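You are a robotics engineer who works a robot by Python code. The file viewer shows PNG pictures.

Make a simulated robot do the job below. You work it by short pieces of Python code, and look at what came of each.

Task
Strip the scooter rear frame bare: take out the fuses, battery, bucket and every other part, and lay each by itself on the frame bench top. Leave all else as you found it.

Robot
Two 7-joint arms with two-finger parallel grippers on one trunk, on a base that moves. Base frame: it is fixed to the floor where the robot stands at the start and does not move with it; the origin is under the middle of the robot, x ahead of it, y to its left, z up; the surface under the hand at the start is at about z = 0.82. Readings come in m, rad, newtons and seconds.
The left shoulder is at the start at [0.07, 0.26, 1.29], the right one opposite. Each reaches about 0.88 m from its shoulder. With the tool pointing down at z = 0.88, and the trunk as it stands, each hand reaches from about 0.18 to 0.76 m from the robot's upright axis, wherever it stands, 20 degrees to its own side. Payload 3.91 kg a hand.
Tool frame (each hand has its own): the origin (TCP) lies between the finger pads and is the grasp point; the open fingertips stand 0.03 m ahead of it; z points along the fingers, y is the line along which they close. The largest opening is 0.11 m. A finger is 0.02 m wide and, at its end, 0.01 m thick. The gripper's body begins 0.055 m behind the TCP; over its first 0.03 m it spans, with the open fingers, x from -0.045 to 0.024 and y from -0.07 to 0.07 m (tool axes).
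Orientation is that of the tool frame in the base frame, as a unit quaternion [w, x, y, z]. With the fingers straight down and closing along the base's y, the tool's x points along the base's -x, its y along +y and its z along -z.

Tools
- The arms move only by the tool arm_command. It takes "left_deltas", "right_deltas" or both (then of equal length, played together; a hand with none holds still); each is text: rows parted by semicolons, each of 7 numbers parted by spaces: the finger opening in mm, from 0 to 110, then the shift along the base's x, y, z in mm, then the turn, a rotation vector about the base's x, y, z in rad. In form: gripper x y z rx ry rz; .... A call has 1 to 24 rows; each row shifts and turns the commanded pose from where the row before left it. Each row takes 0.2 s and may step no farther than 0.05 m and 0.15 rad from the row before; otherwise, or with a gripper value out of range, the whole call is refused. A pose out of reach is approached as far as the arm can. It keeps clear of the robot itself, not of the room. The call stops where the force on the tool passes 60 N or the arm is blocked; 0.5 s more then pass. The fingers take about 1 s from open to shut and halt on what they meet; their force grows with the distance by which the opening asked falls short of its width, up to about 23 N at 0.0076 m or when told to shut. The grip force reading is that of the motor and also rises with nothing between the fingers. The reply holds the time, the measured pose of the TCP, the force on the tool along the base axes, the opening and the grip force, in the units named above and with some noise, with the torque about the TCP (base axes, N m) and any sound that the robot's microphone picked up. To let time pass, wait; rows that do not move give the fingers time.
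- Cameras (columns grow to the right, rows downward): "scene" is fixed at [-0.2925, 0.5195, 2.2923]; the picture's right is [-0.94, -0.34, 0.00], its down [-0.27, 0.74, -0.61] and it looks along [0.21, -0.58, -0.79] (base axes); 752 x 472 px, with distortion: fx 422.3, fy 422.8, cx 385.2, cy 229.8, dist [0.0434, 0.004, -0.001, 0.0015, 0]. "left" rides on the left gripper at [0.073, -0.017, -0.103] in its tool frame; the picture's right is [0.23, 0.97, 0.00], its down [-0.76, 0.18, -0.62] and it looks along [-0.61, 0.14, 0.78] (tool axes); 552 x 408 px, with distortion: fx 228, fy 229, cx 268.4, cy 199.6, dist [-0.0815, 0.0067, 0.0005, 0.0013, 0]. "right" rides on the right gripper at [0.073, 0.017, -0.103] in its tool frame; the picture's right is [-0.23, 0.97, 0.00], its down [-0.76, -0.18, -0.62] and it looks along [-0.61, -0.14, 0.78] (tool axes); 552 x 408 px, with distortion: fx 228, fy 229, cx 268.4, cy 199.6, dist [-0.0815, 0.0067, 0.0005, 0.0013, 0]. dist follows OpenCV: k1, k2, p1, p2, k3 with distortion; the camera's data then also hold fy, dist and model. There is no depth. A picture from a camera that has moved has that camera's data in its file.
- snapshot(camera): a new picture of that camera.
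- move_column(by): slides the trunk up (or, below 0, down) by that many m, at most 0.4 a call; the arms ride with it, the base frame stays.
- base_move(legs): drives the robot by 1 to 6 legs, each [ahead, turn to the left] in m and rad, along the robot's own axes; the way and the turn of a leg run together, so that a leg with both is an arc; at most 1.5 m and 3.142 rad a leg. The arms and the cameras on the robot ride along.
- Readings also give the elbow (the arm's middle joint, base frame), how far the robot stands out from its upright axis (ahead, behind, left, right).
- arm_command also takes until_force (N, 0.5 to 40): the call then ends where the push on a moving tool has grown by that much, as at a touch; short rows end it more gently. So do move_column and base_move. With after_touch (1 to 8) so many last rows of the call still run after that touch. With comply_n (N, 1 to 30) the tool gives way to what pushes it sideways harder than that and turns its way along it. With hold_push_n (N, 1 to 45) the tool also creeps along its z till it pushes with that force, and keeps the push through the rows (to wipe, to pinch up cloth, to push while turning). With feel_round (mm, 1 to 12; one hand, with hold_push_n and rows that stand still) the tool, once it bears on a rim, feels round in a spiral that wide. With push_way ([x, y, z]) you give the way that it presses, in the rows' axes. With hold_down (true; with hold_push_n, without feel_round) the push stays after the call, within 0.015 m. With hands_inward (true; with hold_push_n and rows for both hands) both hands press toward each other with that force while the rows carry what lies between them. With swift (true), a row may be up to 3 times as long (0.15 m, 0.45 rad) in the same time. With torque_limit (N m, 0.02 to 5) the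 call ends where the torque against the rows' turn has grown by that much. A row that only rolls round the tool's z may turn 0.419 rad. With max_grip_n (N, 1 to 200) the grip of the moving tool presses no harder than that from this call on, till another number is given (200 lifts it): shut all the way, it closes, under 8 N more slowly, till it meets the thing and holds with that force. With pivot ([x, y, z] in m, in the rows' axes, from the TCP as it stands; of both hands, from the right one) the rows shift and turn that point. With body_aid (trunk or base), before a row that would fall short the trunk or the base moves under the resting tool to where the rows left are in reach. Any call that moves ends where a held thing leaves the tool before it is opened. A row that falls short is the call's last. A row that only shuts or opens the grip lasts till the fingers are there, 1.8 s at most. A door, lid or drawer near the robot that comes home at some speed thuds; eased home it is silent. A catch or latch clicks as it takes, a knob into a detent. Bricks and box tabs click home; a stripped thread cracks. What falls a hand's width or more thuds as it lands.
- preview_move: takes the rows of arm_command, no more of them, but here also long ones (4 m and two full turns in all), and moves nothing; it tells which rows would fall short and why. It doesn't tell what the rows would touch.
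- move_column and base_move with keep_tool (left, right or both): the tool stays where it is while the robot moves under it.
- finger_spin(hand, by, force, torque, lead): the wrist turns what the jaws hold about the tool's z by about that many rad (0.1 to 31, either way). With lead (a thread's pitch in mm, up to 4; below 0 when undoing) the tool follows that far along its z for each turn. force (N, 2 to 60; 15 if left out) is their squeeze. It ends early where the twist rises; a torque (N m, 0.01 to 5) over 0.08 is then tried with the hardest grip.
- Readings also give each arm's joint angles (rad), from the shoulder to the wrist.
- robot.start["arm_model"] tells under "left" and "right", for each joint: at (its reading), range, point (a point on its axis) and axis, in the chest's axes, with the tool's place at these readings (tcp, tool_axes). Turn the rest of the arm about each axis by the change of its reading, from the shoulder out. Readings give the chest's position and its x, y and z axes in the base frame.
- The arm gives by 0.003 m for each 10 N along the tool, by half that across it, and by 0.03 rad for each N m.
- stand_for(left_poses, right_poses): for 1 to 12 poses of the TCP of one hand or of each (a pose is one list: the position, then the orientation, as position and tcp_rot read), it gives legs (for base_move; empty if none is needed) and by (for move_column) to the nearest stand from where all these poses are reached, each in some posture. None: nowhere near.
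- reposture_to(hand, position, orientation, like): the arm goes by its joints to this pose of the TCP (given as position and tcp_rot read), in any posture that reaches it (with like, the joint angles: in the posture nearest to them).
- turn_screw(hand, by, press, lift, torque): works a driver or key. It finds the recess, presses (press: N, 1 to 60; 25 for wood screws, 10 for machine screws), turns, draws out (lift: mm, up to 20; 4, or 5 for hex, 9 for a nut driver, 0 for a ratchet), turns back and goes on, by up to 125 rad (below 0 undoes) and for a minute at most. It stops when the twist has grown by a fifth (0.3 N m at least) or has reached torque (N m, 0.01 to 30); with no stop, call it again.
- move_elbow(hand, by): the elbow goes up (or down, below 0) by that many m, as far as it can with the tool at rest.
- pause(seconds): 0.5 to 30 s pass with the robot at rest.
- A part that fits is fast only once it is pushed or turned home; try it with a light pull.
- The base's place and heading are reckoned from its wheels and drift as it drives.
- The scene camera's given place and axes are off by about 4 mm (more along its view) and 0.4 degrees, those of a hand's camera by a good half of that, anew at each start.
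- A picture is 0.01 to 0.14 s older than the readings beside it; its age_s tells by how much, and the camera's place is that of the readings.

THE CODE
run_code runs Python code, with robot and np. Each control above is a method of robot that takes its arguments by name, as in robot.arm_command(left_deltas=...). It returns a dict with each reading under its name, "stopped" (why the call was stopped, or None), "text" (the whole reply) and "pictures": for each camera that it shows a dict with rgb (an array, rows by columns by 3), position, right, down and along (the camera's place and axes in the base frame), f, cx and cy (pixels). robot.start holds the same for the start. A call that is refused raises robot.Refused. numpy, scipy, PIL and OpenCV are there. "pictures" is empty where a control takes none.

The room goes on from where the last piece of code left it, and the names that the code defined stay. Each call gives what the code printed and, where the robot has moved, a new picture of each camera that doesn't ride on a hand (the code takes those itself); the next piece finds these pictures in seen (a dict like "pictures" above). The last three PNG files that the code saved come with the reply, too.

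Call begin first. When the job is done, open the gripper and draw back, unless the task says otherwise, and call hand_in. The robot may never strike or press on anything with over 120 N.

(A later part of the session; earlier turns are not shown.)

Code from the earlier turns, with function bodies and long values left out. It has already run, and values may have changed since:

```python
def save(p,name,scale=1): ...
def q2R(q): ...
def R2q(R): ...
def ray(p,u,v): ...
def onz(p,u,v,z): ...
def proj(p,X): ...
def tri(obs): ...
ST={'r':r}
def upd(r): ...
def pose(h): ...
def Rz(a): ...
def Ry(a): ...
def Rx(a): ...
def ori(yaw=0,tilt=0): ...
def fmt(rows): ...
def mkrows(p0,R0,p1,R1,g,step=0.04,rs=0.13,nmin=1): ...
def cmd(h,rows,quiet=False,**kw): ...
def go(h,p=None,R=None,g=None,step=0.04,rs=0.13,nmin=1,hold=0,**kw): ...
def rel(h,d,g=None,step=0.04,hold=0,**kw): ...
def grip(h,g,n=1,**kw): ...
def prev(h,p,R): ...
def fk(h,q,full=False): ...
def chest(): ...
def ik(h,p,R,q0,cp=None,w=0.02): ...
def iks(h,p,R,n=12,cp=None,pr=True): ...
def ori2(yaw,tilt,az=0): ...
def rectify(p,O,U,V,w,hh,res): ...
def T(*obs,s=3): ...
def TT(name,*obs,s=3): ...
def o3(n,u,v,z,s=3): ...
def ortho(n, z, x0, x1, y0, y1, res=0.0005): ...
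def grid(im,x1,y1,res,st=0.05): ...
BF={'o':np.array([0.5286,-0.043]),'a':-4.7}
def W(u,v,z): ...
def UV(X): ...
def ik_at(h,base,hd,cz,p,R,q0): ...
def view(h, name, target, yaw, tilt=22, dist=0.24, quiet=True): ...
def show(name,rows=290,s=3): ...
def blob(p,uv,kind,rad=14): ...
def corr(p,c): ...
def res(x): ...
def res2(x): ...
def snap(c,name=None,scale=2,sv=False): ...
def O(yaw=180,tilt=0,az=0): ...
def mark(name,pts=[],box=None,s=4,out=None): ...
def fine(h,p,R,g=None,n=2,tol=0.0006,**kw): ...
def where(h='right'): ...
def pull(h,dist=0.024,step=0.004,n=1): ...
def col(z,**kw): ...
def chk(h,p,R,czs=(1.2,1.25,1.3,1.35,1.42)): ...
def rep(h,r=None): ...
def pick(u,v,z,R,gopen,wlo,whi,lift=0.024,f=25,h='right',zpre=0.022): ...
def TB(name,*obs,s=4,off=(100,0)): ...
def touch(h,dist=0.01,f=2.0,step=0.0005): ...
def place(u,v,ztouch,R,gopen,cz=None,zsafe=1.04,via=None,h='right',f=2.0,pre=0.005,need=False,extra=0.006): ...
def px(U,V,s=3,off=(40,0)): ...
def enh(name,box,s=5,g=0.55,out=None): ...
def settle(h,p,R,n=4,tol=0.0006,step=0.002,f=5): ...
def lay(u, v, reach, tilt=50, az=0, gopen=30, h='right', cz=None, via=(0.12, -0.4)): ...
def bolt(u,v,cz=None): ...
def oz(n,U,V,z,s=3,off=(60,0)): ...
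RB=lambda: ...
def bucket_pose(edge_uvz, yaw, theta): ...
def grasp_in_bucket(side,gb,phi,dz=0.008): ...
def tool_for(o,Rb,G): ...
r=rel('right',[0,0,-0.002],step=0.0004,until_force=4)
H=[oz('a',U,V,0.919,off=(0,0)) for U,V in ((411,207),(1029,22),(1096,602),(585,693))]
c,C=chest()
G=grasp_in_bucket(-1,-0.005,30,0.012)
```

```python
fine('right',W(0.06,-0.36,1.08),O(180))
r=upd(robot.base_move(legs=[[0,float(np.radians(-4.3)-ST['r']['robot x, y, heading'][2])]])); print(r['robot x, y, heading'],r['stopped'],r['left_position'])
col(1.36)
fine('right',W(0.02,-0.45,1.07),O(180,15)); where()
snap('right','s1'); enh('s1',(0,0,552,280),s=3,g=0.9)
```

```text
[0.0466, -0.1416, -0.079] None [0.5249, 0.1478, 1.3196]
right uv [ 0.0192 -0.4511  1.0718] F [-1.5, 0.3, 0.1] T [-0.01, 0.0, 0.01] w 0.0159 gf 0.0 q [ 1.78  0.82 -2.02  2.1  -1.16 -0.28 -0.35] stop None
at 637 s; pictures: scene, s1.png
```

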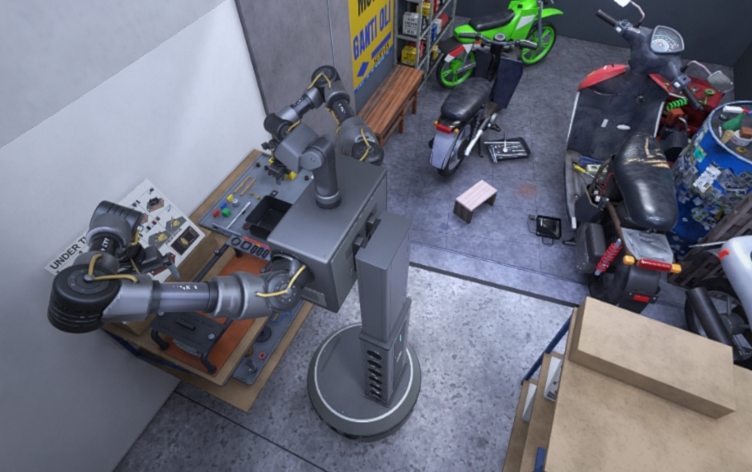

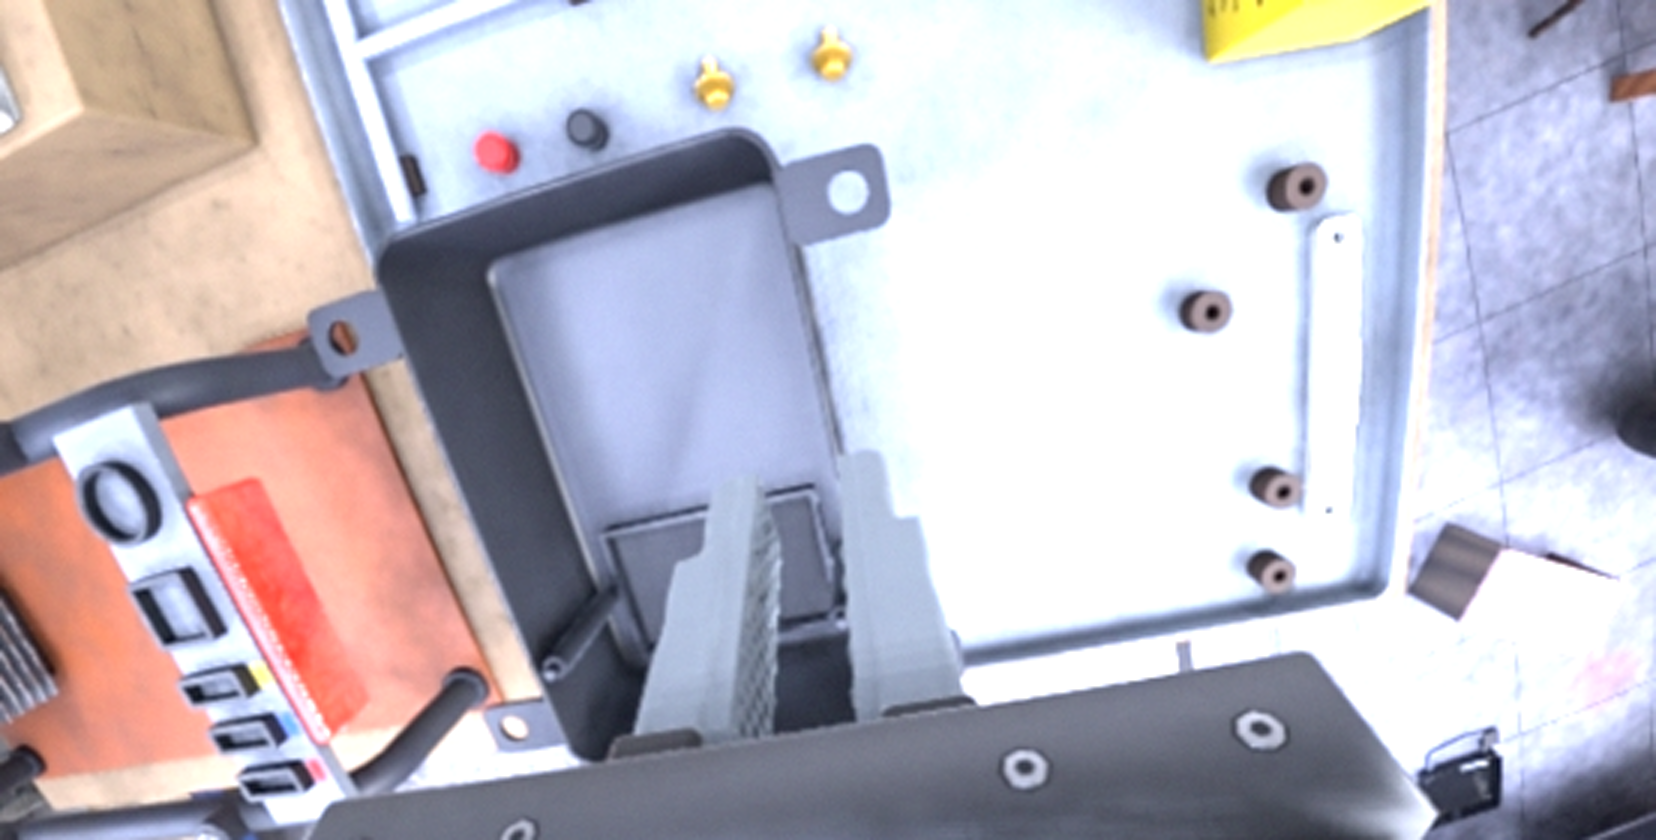

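```python
print([oz('s1',U,V,0.918,off=(0,0)) for U,V in ((342,338),(848,192),(514,728))])
print([oz('s1',U,V,0.84,off=(0,0)) for U,V in ((1306,187),(1212,313),(1283,491),(1279,576))])
print([oz('a',U,V,0.84,off=(0,0)) for U,V in ((1489,77),(1387,217),(1461,427),(1453,526))])
print('wall',oz('s1',800,255,0.917,off=(0,0)),oz('s1',835,440,0.917,off=(0,0)))
G=grasp_in_bucket(-1,-0.005,30,0.012)
def pour_path(ev=-0.53,zc=0.86):
    out=[]
    for th,eu,v in ((0,-0.119,-0.369),(15,-0.11,-0.45),(30,-0.1,ev),(45,-0.09,ev),(60,-0.07,ev),(75,-0.05,ev),(90,-0.03,ev),(105,-0.01,ev),(120,0.0,ev),(135,0.0,ev),(145,0.0,ev)):
        z=zc+max(0,0.095*np.cos(np.radians(th)))
        o,Rb=bucket_pose((eu,v,z),90,th); out.append(tool_for(o,Rb,G))
    return out
pp=pour_path(); rows=[]; p0,R0=pose('right')
for p,R in pp:
    rows+=mkrows(p0,R0,p,R,16,0.3,1.0); p0,R0=p,R; print(np.round(UV(p),3),np.round(R[:,2],2))
r=robot.preview_move(right_deltas=fmt(rows)); print(r['text'])
```

```text
[array([ 0.1002, -0.2661,  0.918 ]), array([ 0.1005, -0.4742,  0.918 ]), array([-0.0886, -0.2677,  0.918 ])]
[array([ 0.0734, -0.68  ,  0.84  ]), array([ 0.0259, -0.6351,  0.84  ]), array([-0.0692, -0.6714,  0.84  ]), array([-0.1176, -0.6714,  0.84  ])]
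[array([ 0.0775, -0.6768,  0.84  ]), array([ 0.0296, -0.6315,  0.84  ]), array([-0.0659, -0.6689,  0.84  ]), array([-0.1137, -0.6689,  0.84  ])]
wall [ 0.0842 -0.4532  0.917 ] [ 0.0158 -0.452   0.917 ]
[ 0.013 -0.45   0.943] [-0.5   0.04 -0.87]
[ 0.021 -0.532  0.974] [-0.26  0.02 -0.97]
[ 0.02  -0.611  0.998] [ 0.  0. -1.]
[ 0.012 -0.612  1.012] [ 0.26 -0.02 -0.97]
[ 0.006 -0.612  1.016] [ 0.5  -0.04 -0.87]
[-0.004 -0.612  1.009] [ 0.71 -0.05 -0.71]
[-0.018 -0.611  0.992] [ 0.86 -0.06 -0.5 ]
[-0.033 -0.612  0.991] [ 0.96 -0.07 -0.26]
[-0.056 -0.611  0.98 ] [ 1.   -0.07 -0.  ]
[-0.085 -0.611  0.962] [ 0.96 -0.07  0.26]
[-0.101 -0.611  0.946] [ 0.9  -0.07  0.42]
every row is in reach
at 637 s; pictures: scene
```

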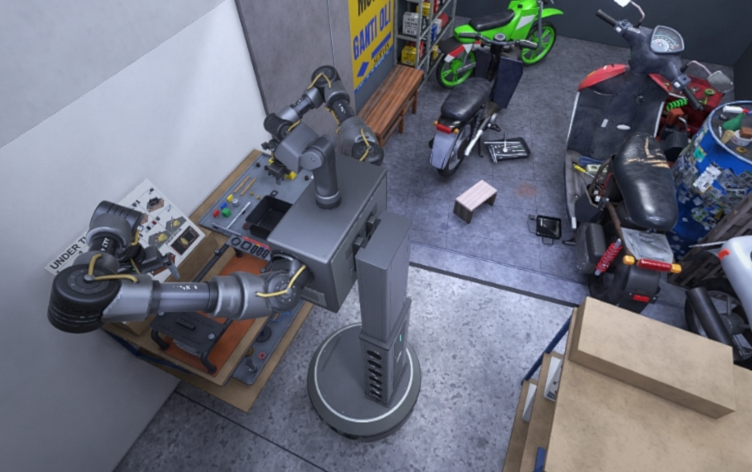

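```python
BF['o']=BF['o']+(W(-0.003,-0.002,0)-W(0,0,0))[:2]
ob=W(0.009,-0.369,0.917); Rb0=RB()@Rz(90)
pg,Rg=tool_for(ob,Rb0,G); print(UV(pg))
go('right',pg+[0,0,0.09],Rg,g=18,quiet=True)
fine('right',pg+[0,0,0.045],Rg); where()
snap('right','a'); enh('a',(0,0,552,280),s=2,g=0.9)
r=go('right',pg+[0,0,0.02],Rg,step=0.001,until_force=3); assert not r['stopped']
r=go('right',pg,Rg,step=0.001,until_force=3)
snap('right','b'); enh('b',(0,0,552,280),s=2,g=0.9)
```

```text
[ 0.014  -0.4505  0.905 ]
right uv [ 0.0152 -0.4481  0.9509] F [0.3, -0.2, 0.7] T [-0.03, 0.0, -0.02] w 0.0177 gf 0.0 q [ 1.52  0.39 -2.27  1.2  -1.26  0.57 -0.83] stop None
right uv [ 0.0102 -0.4521  0.9217] F [-0.4, -0.1, -0.4] T [-0.01, -0.01, 0.01] w 0.0177 gf 0.0 q [ 1.46  0.37 -2.29  1.13 -1.23  0.58 -0.86] stop None
right uv [ 0.0141 -0.4502  0.9077] F [-0.2, 0.1, 0.4] T [0.0, -0.01, 0.0] w 0.0177 gf 0.0 q [ 1.42  0.34 -2.3   1.06 -1.21  0.6  -0.88] stop None
at 652 s; pictures: scene, a.png, b.png
```

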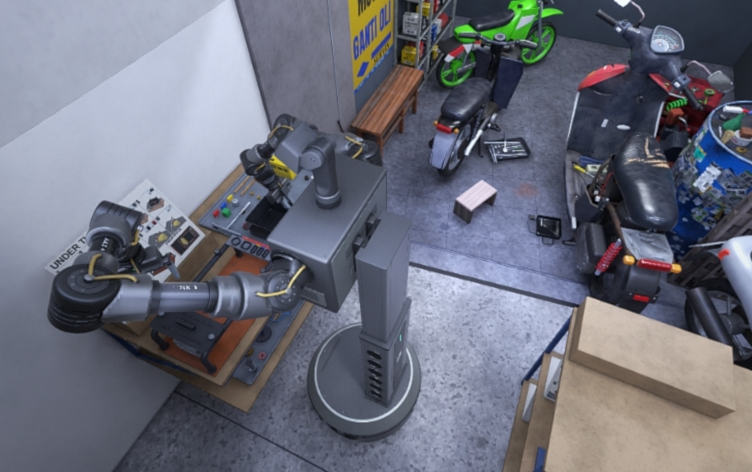

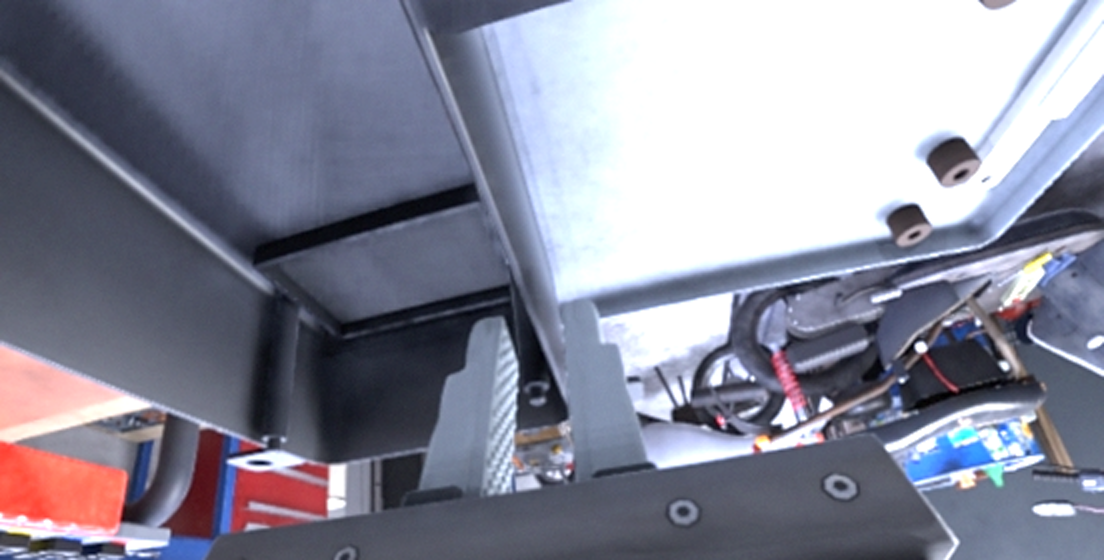

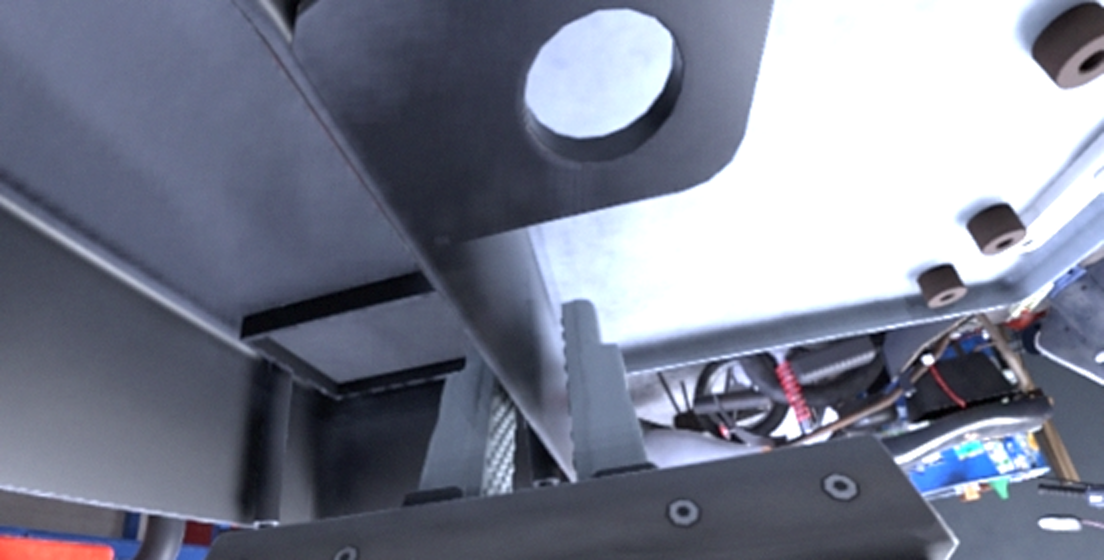

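```python
r=grip('right',0)
p,R=pose('right'); G=(Rb0.T@(p-ob),Rb0.T@R); print(G[0])
def bpose(th,eu,ev,zc): 
    z=zc+max(0,0.095*np.cos(np.radians(th)))
    o,Rb=bucket_pose((eu,ev,z),90,th); return tool_for(o,Rb,G)
def bgo(th,eu,ev,zc,step=0.008,rs=0.04,**kw):
    p,R=bpose(th,eu,ev,zc); r=go('right',p,R,step=step,rs=rs,hold=2,**kw)
    assert not r['stopped'] and np.linalg.norm(pose('right')[0]-p)<0.008
    return r
r=rel('right',[0,0,0.015],step=0.002,hold=2)
bgo(0,-0.118,-0.369,0.862)
bgo(15,-0.11,-0.45,0.865)
bgo(30,-0.10,-0.54,0.865)
bgo(52,-0.08,-0.542,0.865)
bgo(75,-0.05,-0.542,0.86)
snap('right','a'); enh('a',(0,0,552,280),s=2,g=0.9)
```

```text
right uv [ 0.0147 -0.4496  0.9058] F [0.22, 0.04, 0.41] T [0.05, -0.01, 0.01] w 0.0026 gf 22.8 q [ 1.42  0.33 -2.31  1.04 -1.22  0.61 -0.89] stop None
[-0.0806 -0.0057 -0.0112]
right uv [ 0.0151 -0.4511  0.9219] F [0.32, 0.52, -5.78] T [-0.48, -0.04, 0.0] w 0.0026 gf 22.9 q [ 1.45  0.35 -2.29  1.1  -1.23  0.59 -0.87] stop None
right uv [ 0.0136 -0.449   0.9447] F [-0.36, -0.1, -5.61] T [-0.45, -0.07, -0.02] w 0.0026 gf 22.6 q [ 1.5   0.38 -2.27  1.16 -1.27  0.59 -0.85] stop None
right uv [ 0.0221 -0.5309  0.9819] F [-0.21, 0.18, -5.92] T [-0.46, 0.03, -0.02] w 0.0026 gf 23.0 q [ 1.64  0.68 -2.23  1.46 -1.17  0.31 -0.83] stop None
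right uv [ 0.0189 -0.6195  1.0028] F [0.11, -0.16, -5.82] T [-0.46, 0.08, -0.02] w 0.0026 gf 23.5 q [ 1.7   1.   -2.15  1.59 -1.1   0.06 -0.98] stop None
right uv [ 0.0101 -0.621   1.0211] F [0.12, 0.03, -5.12] T [-0.43, 0.26, 0.0] w 0.0026 gf 23.3 q [ 1.69  1.27 -2.1   1.92 -0.84 -0.31 -1.03] stop None
right uv [-0.0044 -0.6235  1.0095] F [0.22, -0.13, -5.66] T [-0.48, 0.29, -0.01] w 0.0026 gf 23.2 q [ 1.44  1.46 -2.15  2.06 -0.1  -0.58 -1.45] stop None
at 668 s; pictures: scene, a.png
```

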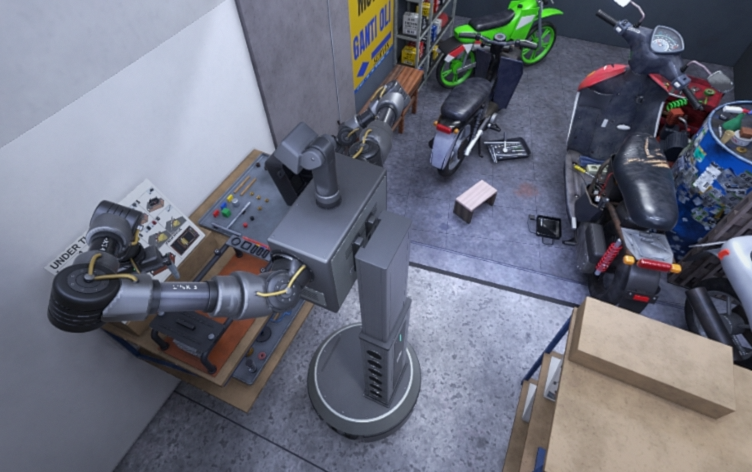

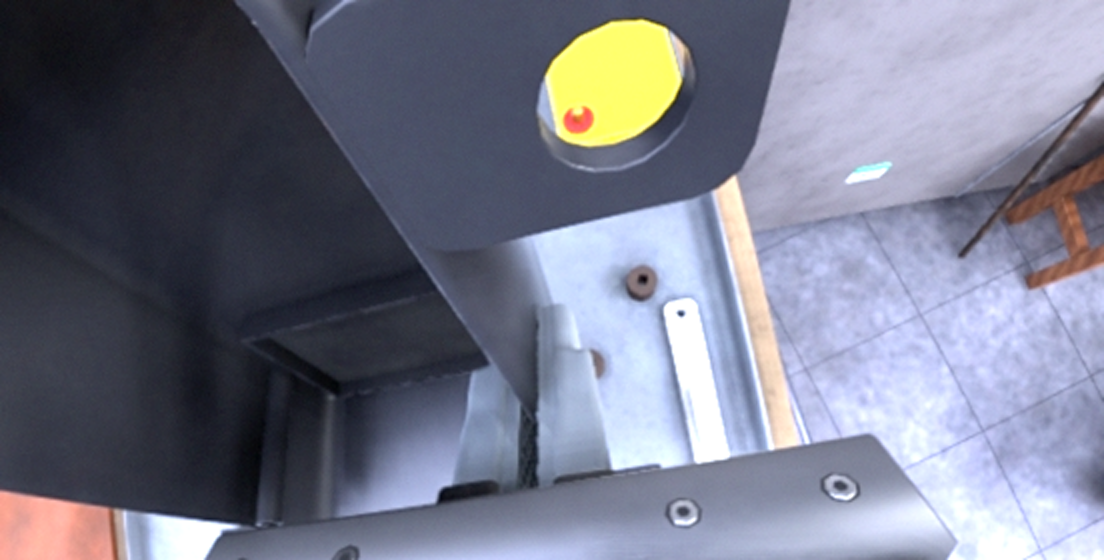

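```python
bgo(88,0.005,-0.542,0.852,step=0.006,rs=0.025)
ims=[]
for th in (96,104,112):
    bgo(th,0.005,-0.542,0.85,step=0.004,rs=0.015)
    r=upd(robot.pause(seconds=0.7)); rep('right',r)
    p=snap('right','t%d'%th); im=p['rgb'][60:280,0:400].astype(float)/255
    ims.append((np.clip((im/0.5)**0.7,0,1)*255).astype(np.uint8))
save(np.vstack(ims),'m.png',2)
```

```text
right uv [ 0.021  -0.6202  0.9881] F [0.44, 0.15, -5.95] T [-0.45, 0.33, 0.0] w 0.0026 gf 22.9 q [ 1.13  1.35 -2.13  1.94  0.5  -0.55 -1.72] stop None
right uv [ 0.001  -0.6238  0.9832] F [0.02, -0.04, -6.18] T [-0.43, 0.32, 0.01] w 0.0026 gf 22.9 q [ 0.97  1.32 -2.14  1.92  0.85 -0.49 -1.88] stop None
right uv [ 0.0009 -0.6239  0.9832] F [-0.17, 0.24, -5.84] T [-0.47, 0.34, -0.04] w 0.0026 gf 22.9 q [ 0.97  1.32 -2.14  1.92  0.84 -0.49 -1.88] stop None
right uv [-0.015  -0.6223  0.9808] F [-0.06, -0.02, -5.81] T [-0.46, 0.33, 0.0] w 0.0033 gf 23.2 q [ 0.81  1.25 -2.15  1.86  1.17 -0.41 -2.  ] stop None
right uv [-0.0153 -0.6221  0.9808] F [-0.26, -0.18, -6.01] T [-0.46, 0.36, 0.0] w 0.0033 gf 22.9 q [ 0.81  1.25 -2.15  1.87  1.17 -0.41 -2.  ] stop None
right uv [-0.0354 -0.6234  0.9758] F [-0.34, -0.26, -5.78] T [-0.5, 0.36, -0.06] w 0.0033 gf 23.4 q [ 0.46  1.2  -1.84  1.77  1.31 -0.25 -2.08] stop None
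right uv [-0.0352 -0.6233  0.9758] F [-0.01, 0.11, -5.64] T [-0.44, 0.36, -0.01] w 0.0033 gf 22.8 q [ 0.46  1.2  -1.84  1.77  1.31 -0.25 -2.08] stop None
at 680 s; pictures: scene, m.png
```

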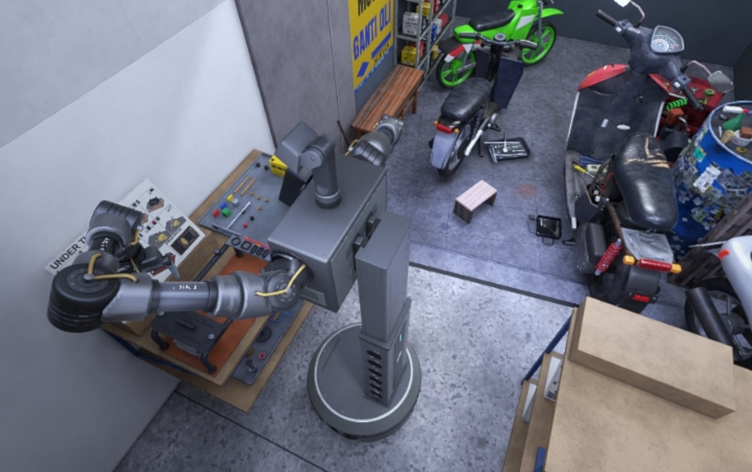

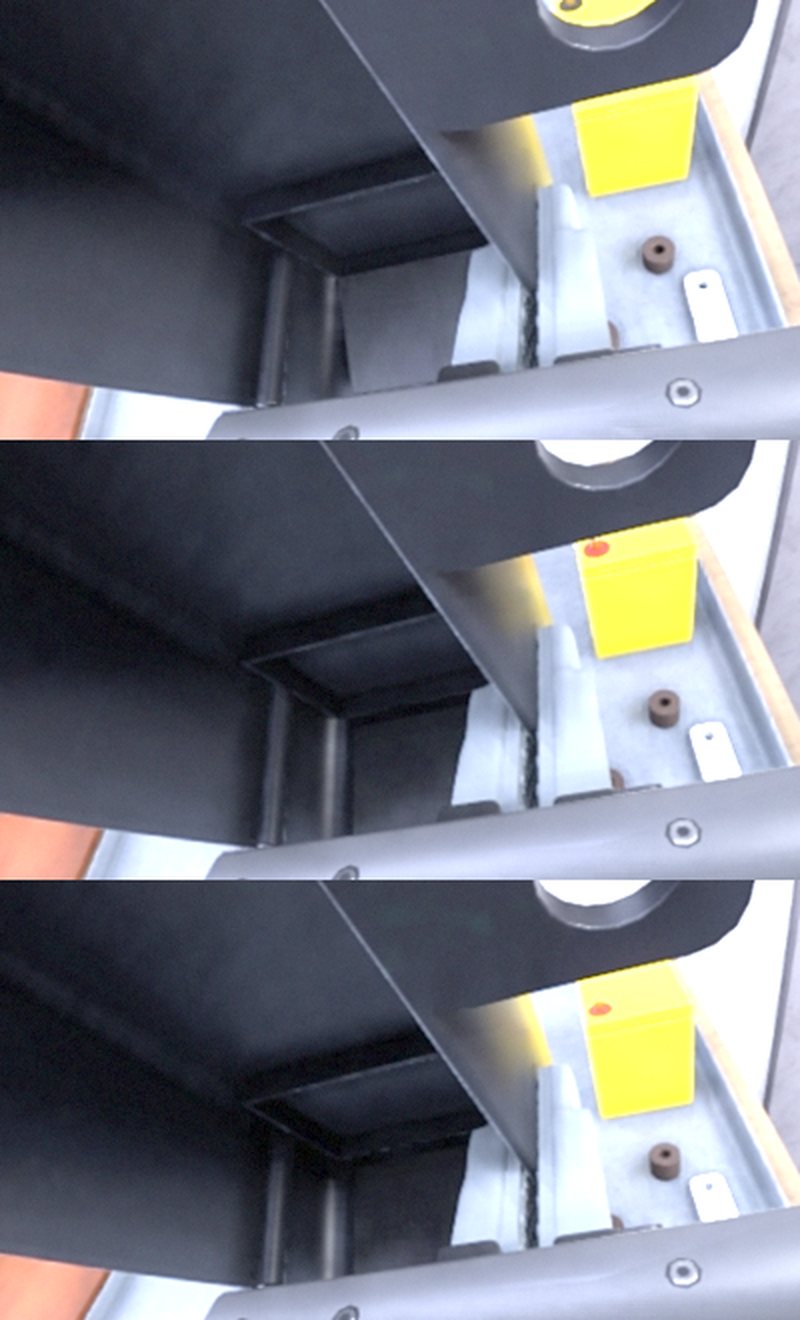

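```python
ims=[]
for th in (119,126):
    bgo(th,0.005,-0.542,0.848,step=0.004,rs=0.015)
    r=upd(robot.pause(seconds=1.0)); rep('right',r)
    p=snap('right','t%d'%th); im=p['rgb'][60:280,0:400].astype(float)/255
    ims.append((np.clip((im/0.5)**0.7,0,1)*255).astype(np.uint8))
save(np.vstack(ims),'m.png',2)
snap('left','l'); mark('l',s=2)
```

```text
right uv [-0.0496 -0.6218  0.9703] F [-0.09, -0.02, -5.57] T [-0.45, 0.34, 0.02] w 0.003 gf 23.0 q [ 0.17  1.14 -1.51  1.69  1.34 -0.11 -2.11] stop None
right uv [-0.0497 -0.6214  0.9703] F [-0.22, -0.07, -5.86] T [-0.46, 0.34, 0.01] w 0.003 gf 23.2 q [ 0.17  1.14 -1.51  1.69  1.34 -0.11 -2.12] stop None
right uv [-0.0644 -0.6239  0.9622] F [0.53, -0.17, -6.21] T [-0.44, 0.32, 0.0] w 0.0032 gf 22.9 q [-0.09  1.04 -1.16  1.6   1.3   0.09 -2.12] stop None
right uv [-0.0644 -0.6238  0.9621] F [-0.22, -0.06, -5.7] T [-0.43, 0.33, 0.0] w 0.0032 gf 23.1 q [-0.09  1.04 -1.16  1.59  1.3   0.09 -2.12] stop None
at 687 s; pictures: scene, m.png, l.png
```

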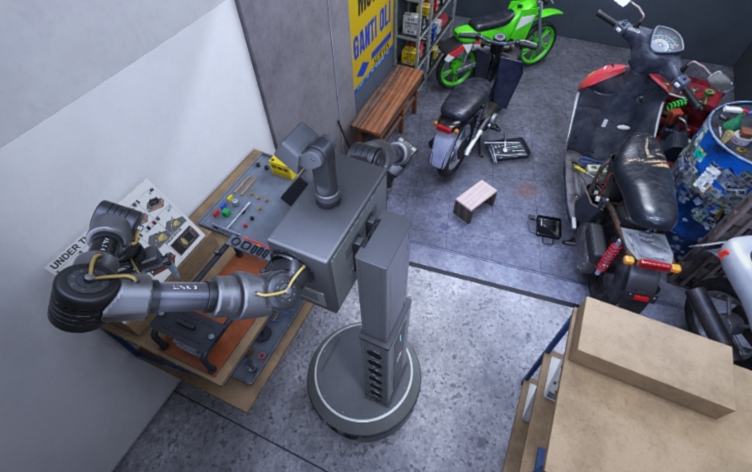

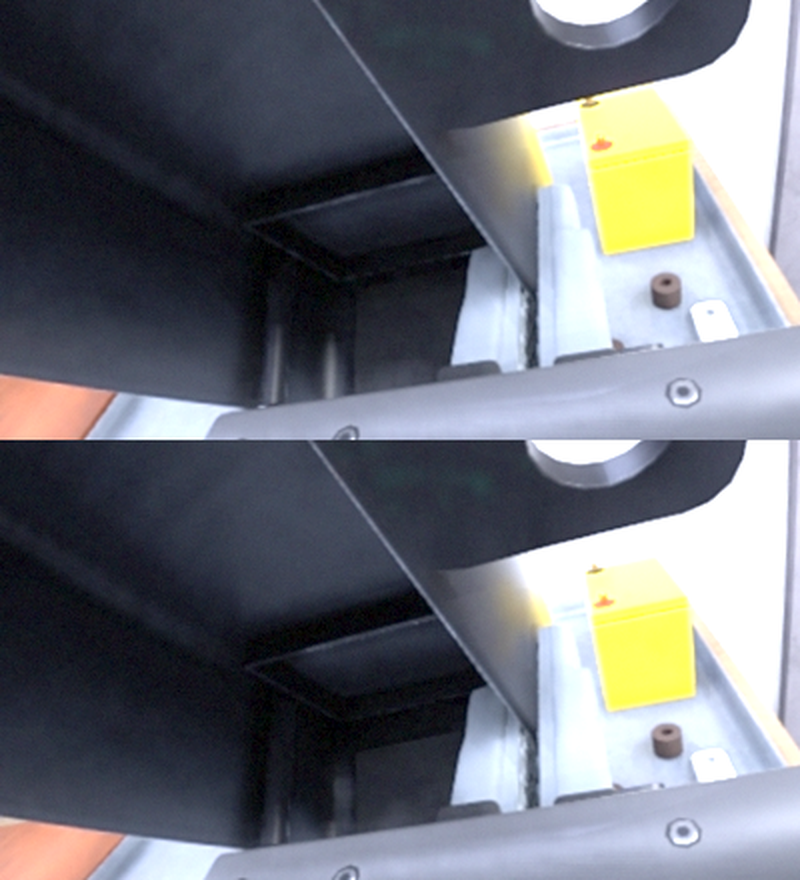

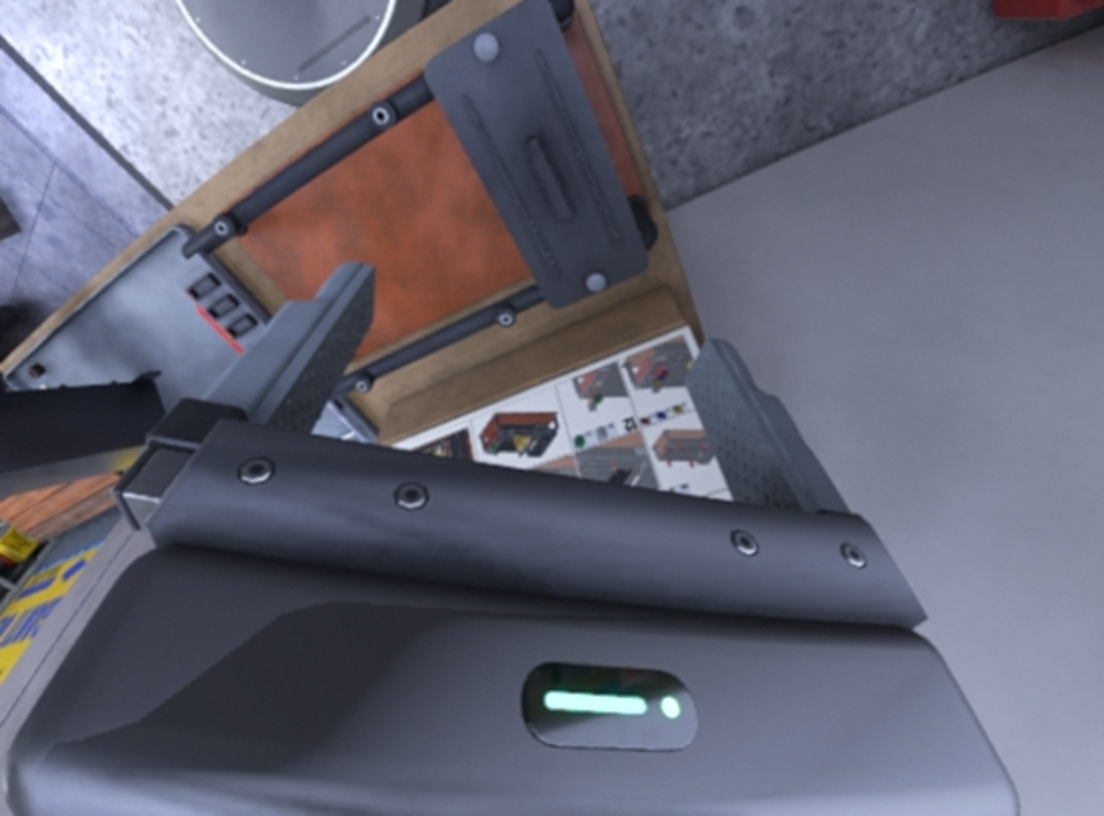

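```python
Rl=O(-72,30,-72)
pl=W(-0.07,-0.13,1.13)
prev('left',pl,Rl)
r=go('left',pl,Rl,step=0.03,hold=2)
snap('left','l'); mark('l',box=(60,0,500,260),s=3)
```

```text
every row is in reach
left uv [-0.0707 -0.1315  1.1307] F [-0.04, -0.53, 0.06] T [0.0, 0.01, -0.01] w 0.1101 gf 0.1 q [ 1.86  0.26 -1.96  2.29 -0.74 -0.33  2.23] stop None
at 690 s; pictures: scene, l.png
```

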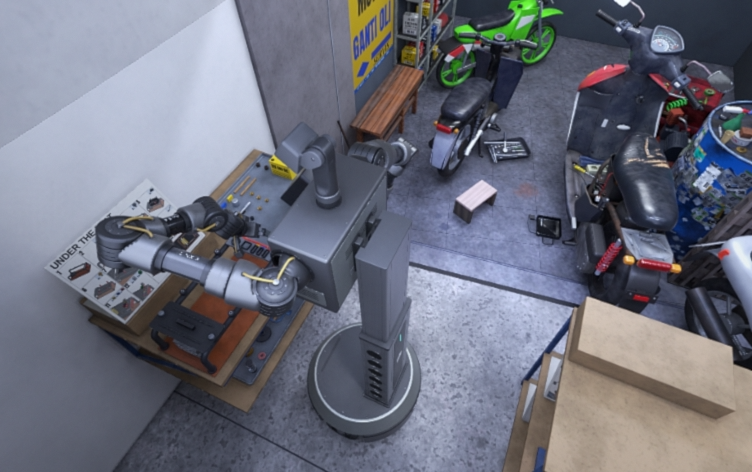

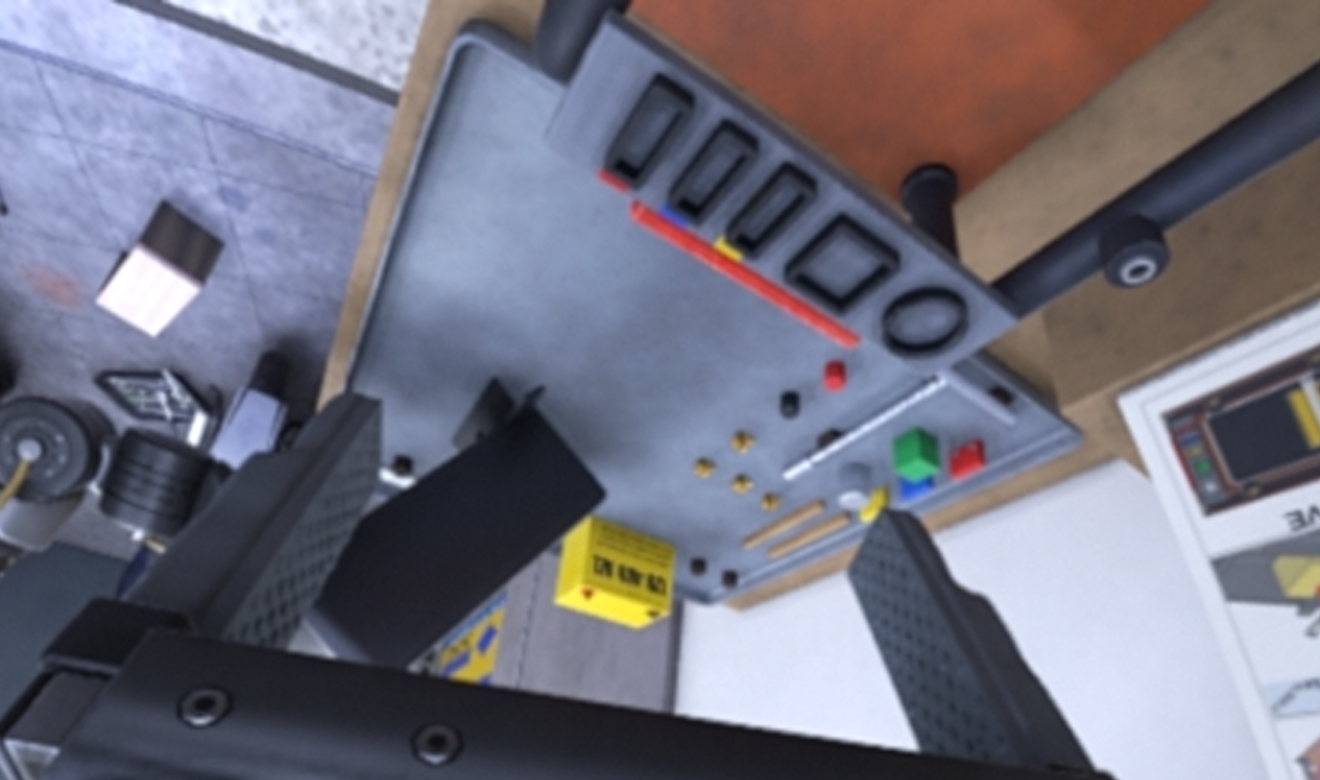

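```python
ims=[]
for eu in (0.025,0.048):
    bgo(128,eu,-0.542,0.847,step=0.002,rs=0.01)
    p=snap('left','l'); ims.append(p['rgb'][80:220,150:330])
save(np.hstack(ims),'m.png',4)
```

```text
right uv [-0.0474 -0.6215  0.9598] F [0.78, -0.01, -5.42] T [-0.45, 0.29, 0.05] w 0.0032 gf 23.1 q [-0.13  0.96 -0.99  1.54  1.21  0.17 -2.13] stop None
right uv [-0.0251 -0.6227  0.9583] F [-0.12, -0.09, -5.38] T [-0.45, 0.26, -0.01] w 0.0032 gf 22.3 q [-0.08  0.95 -0.98  1.5   1.16  0.16 -2.12] stop None
at 695 s; pictures: scene, m.png
```

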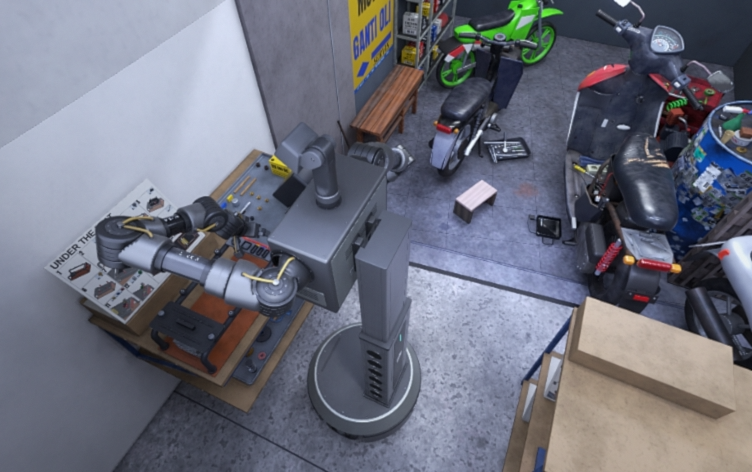

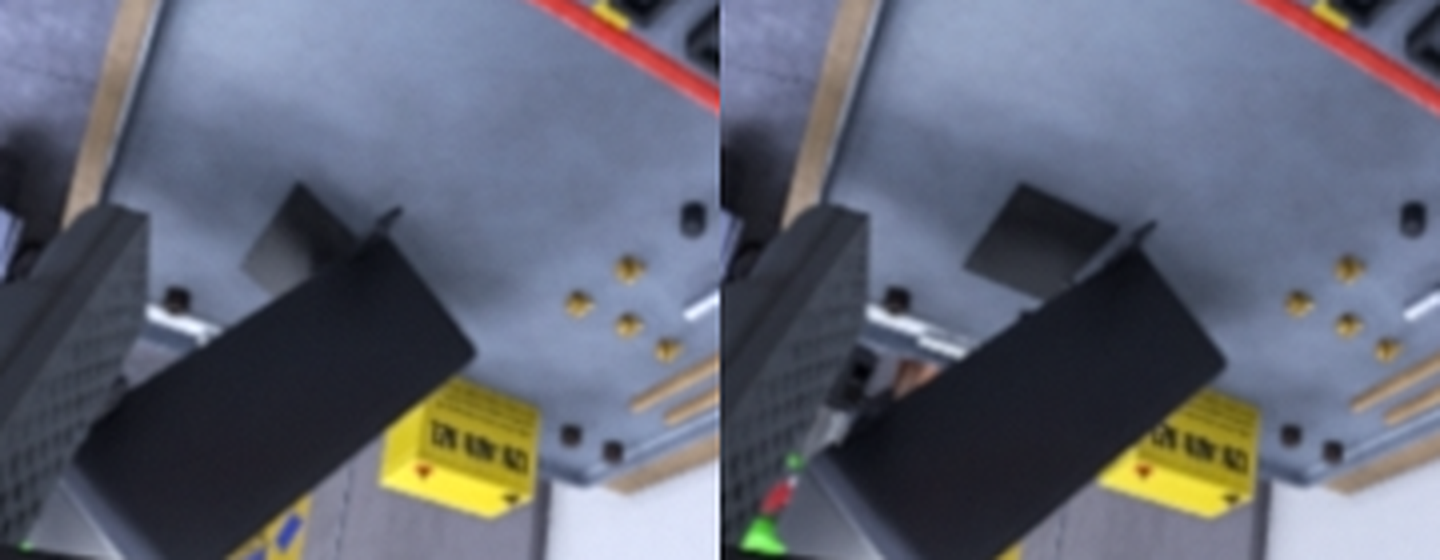

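```python
bgo(124,0.03,-0.542,0.87,step=0.005,rs=0.02,quiet=True)
bgo(100,0.0,-0.54,0.87,step=0.006,rs=0.025,quiet=True)
bgo(75,-0.05,-0.53,0.87,step=0.008,rs=0.03,quiet=True)
bgo(52,-0.08,-0.52,0.87,quiet=True)
bgo(30,-0.10,-0.49,0.87,quiet=True)
bgo(15,-0.11,-0.42,0.868,quiet=True)
bgo(0,-0.116,-0.35,0.86)
snap('left','l'); mark('l',box=(60,0,500,260),s=3)
snap('right','a'); enh('a',(0,0,552,280),s=2,g=0.9)
```

```text
right uv [ 0.0168 -0.4301  0.9446] F [-0.12, 0.05, -5.49] T [-0.43, 0.0, -0.01] w 0.0032 gf 23.2 q [ 1.46  0.35 -2.21  1.11 -1.31  0.56 -0.86] stop None
at 716 s; pictures: scene, l.png, a.png
```

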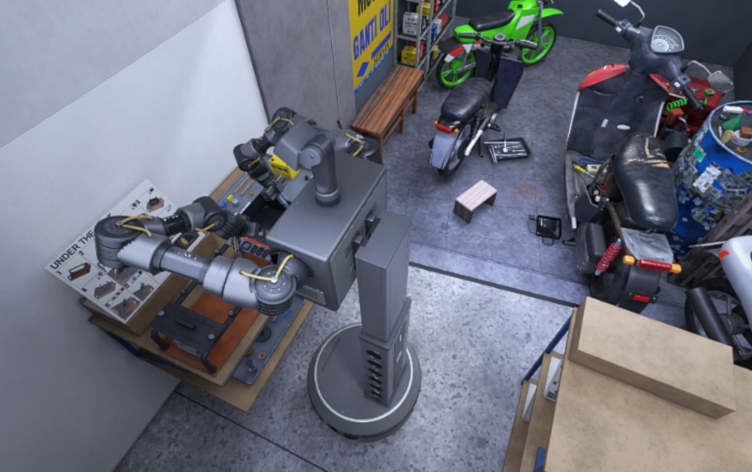

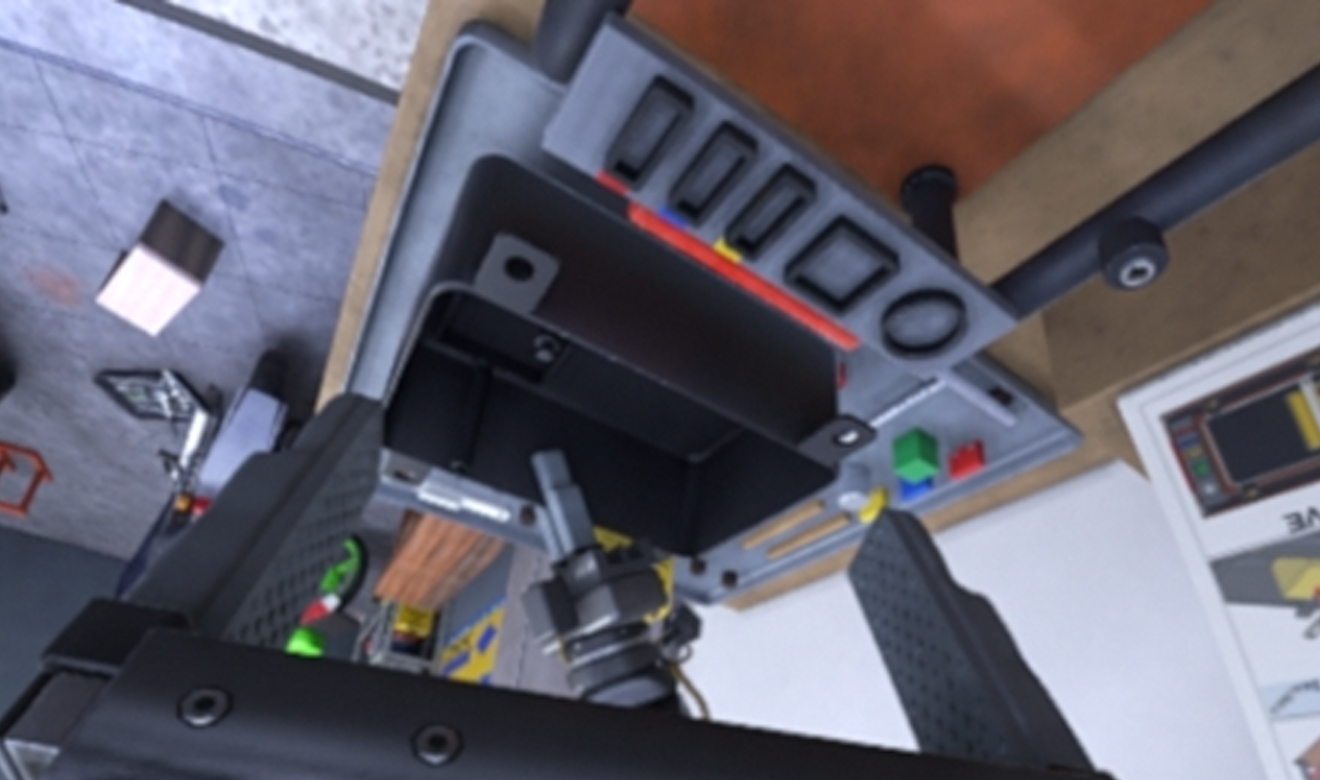

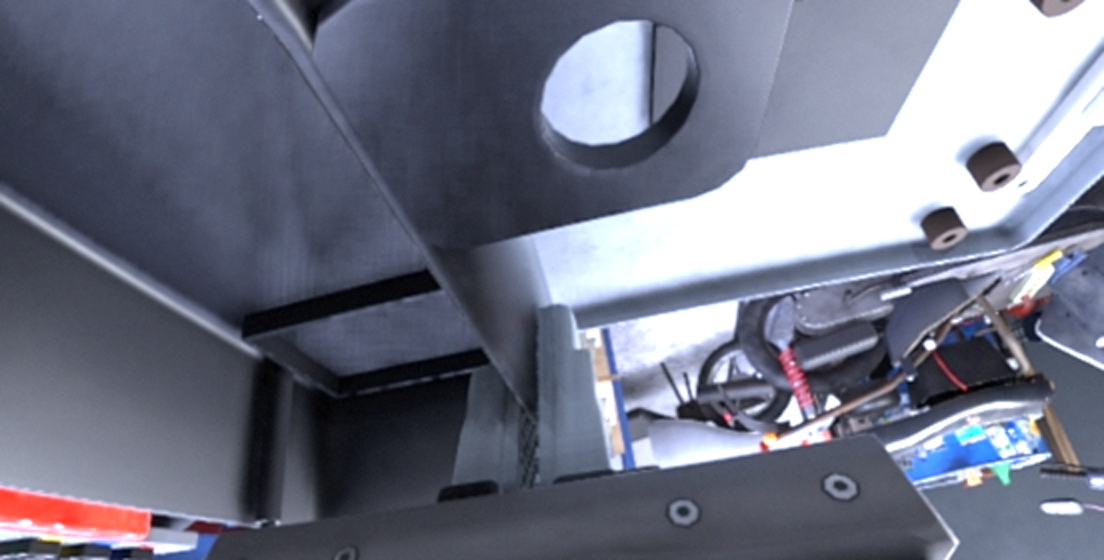

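```python
p,R=bpose(0,-0.116,-0.348,0.86); 
r=go('right',[p[0],p[1],0.916],R,step=0.002,until_force=3,hold=1)
if not r['stopped']: r=rel('right',[0,0,-0.016],step=0.0005,until_force=4)
r=rel('right',[0,0,-0.002],step=0.0004,until_force=3)
grip('right',16,n=2)
rel('right',[0,0,0.07],step=0.006,quiet=True)
go('left',W(-0.1,0.1,1.16),O(-40),quiet=True)
fine('right',W(0.06,-0.51,1.1),O(180,20),g=100)
snap('right','s1'); mark('s1',box=(0,0,552,280),s=3)
```

```text
right uv [ 0.0162 -0.4299  0.9145] F [0.2, -0.4, -5.9] T [-0.42, -0.04, -0.01] w 0.0032 gf 22.9 q [ 1.4   0.3  -2.24  1.02 -1.28  0.57 -0.89] stop None
right uv [ 0.0185 -0.4298  0.9071] F [0.3, 0.2, -3.8] T [-0.23, -0.27, 0.07] w 0.0032 gf 22.9 q [ 1.38  0.29 -2.26  0.98 -1.26  0.59 -0.91] stop stopped in row 23 (right hand): the force on the tool changed by as much as was asked; the commanded pose now lies on the row's line, as far along as the tool got
right uv [ 0.0166 -0.4306  0.9065] F [-0.2, -1.2, -4.0] T [-0.11, -0.29, -0.05] w 0.0032 gf 22.9 q [ 1.38  0.29 -2.25  0.98 -1.26  0.59 -0.91] stop stopped in row 4 (right hand): the force on the tool changed by as much as was asked; the commanded pose now lies on the row's line, as far along as the tool got
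right uv [ 0.0159 -0.429   0.9065] F [0.06, -0.32, -1.18] T [0.01, 0.0, -0.04] w 0.016 gf 0.0 q [ 1.38  0.28 -2.26  0.97 -1.27  0.6  -0.92] stop None
at 735 s; pictures: scene, s1.png
```

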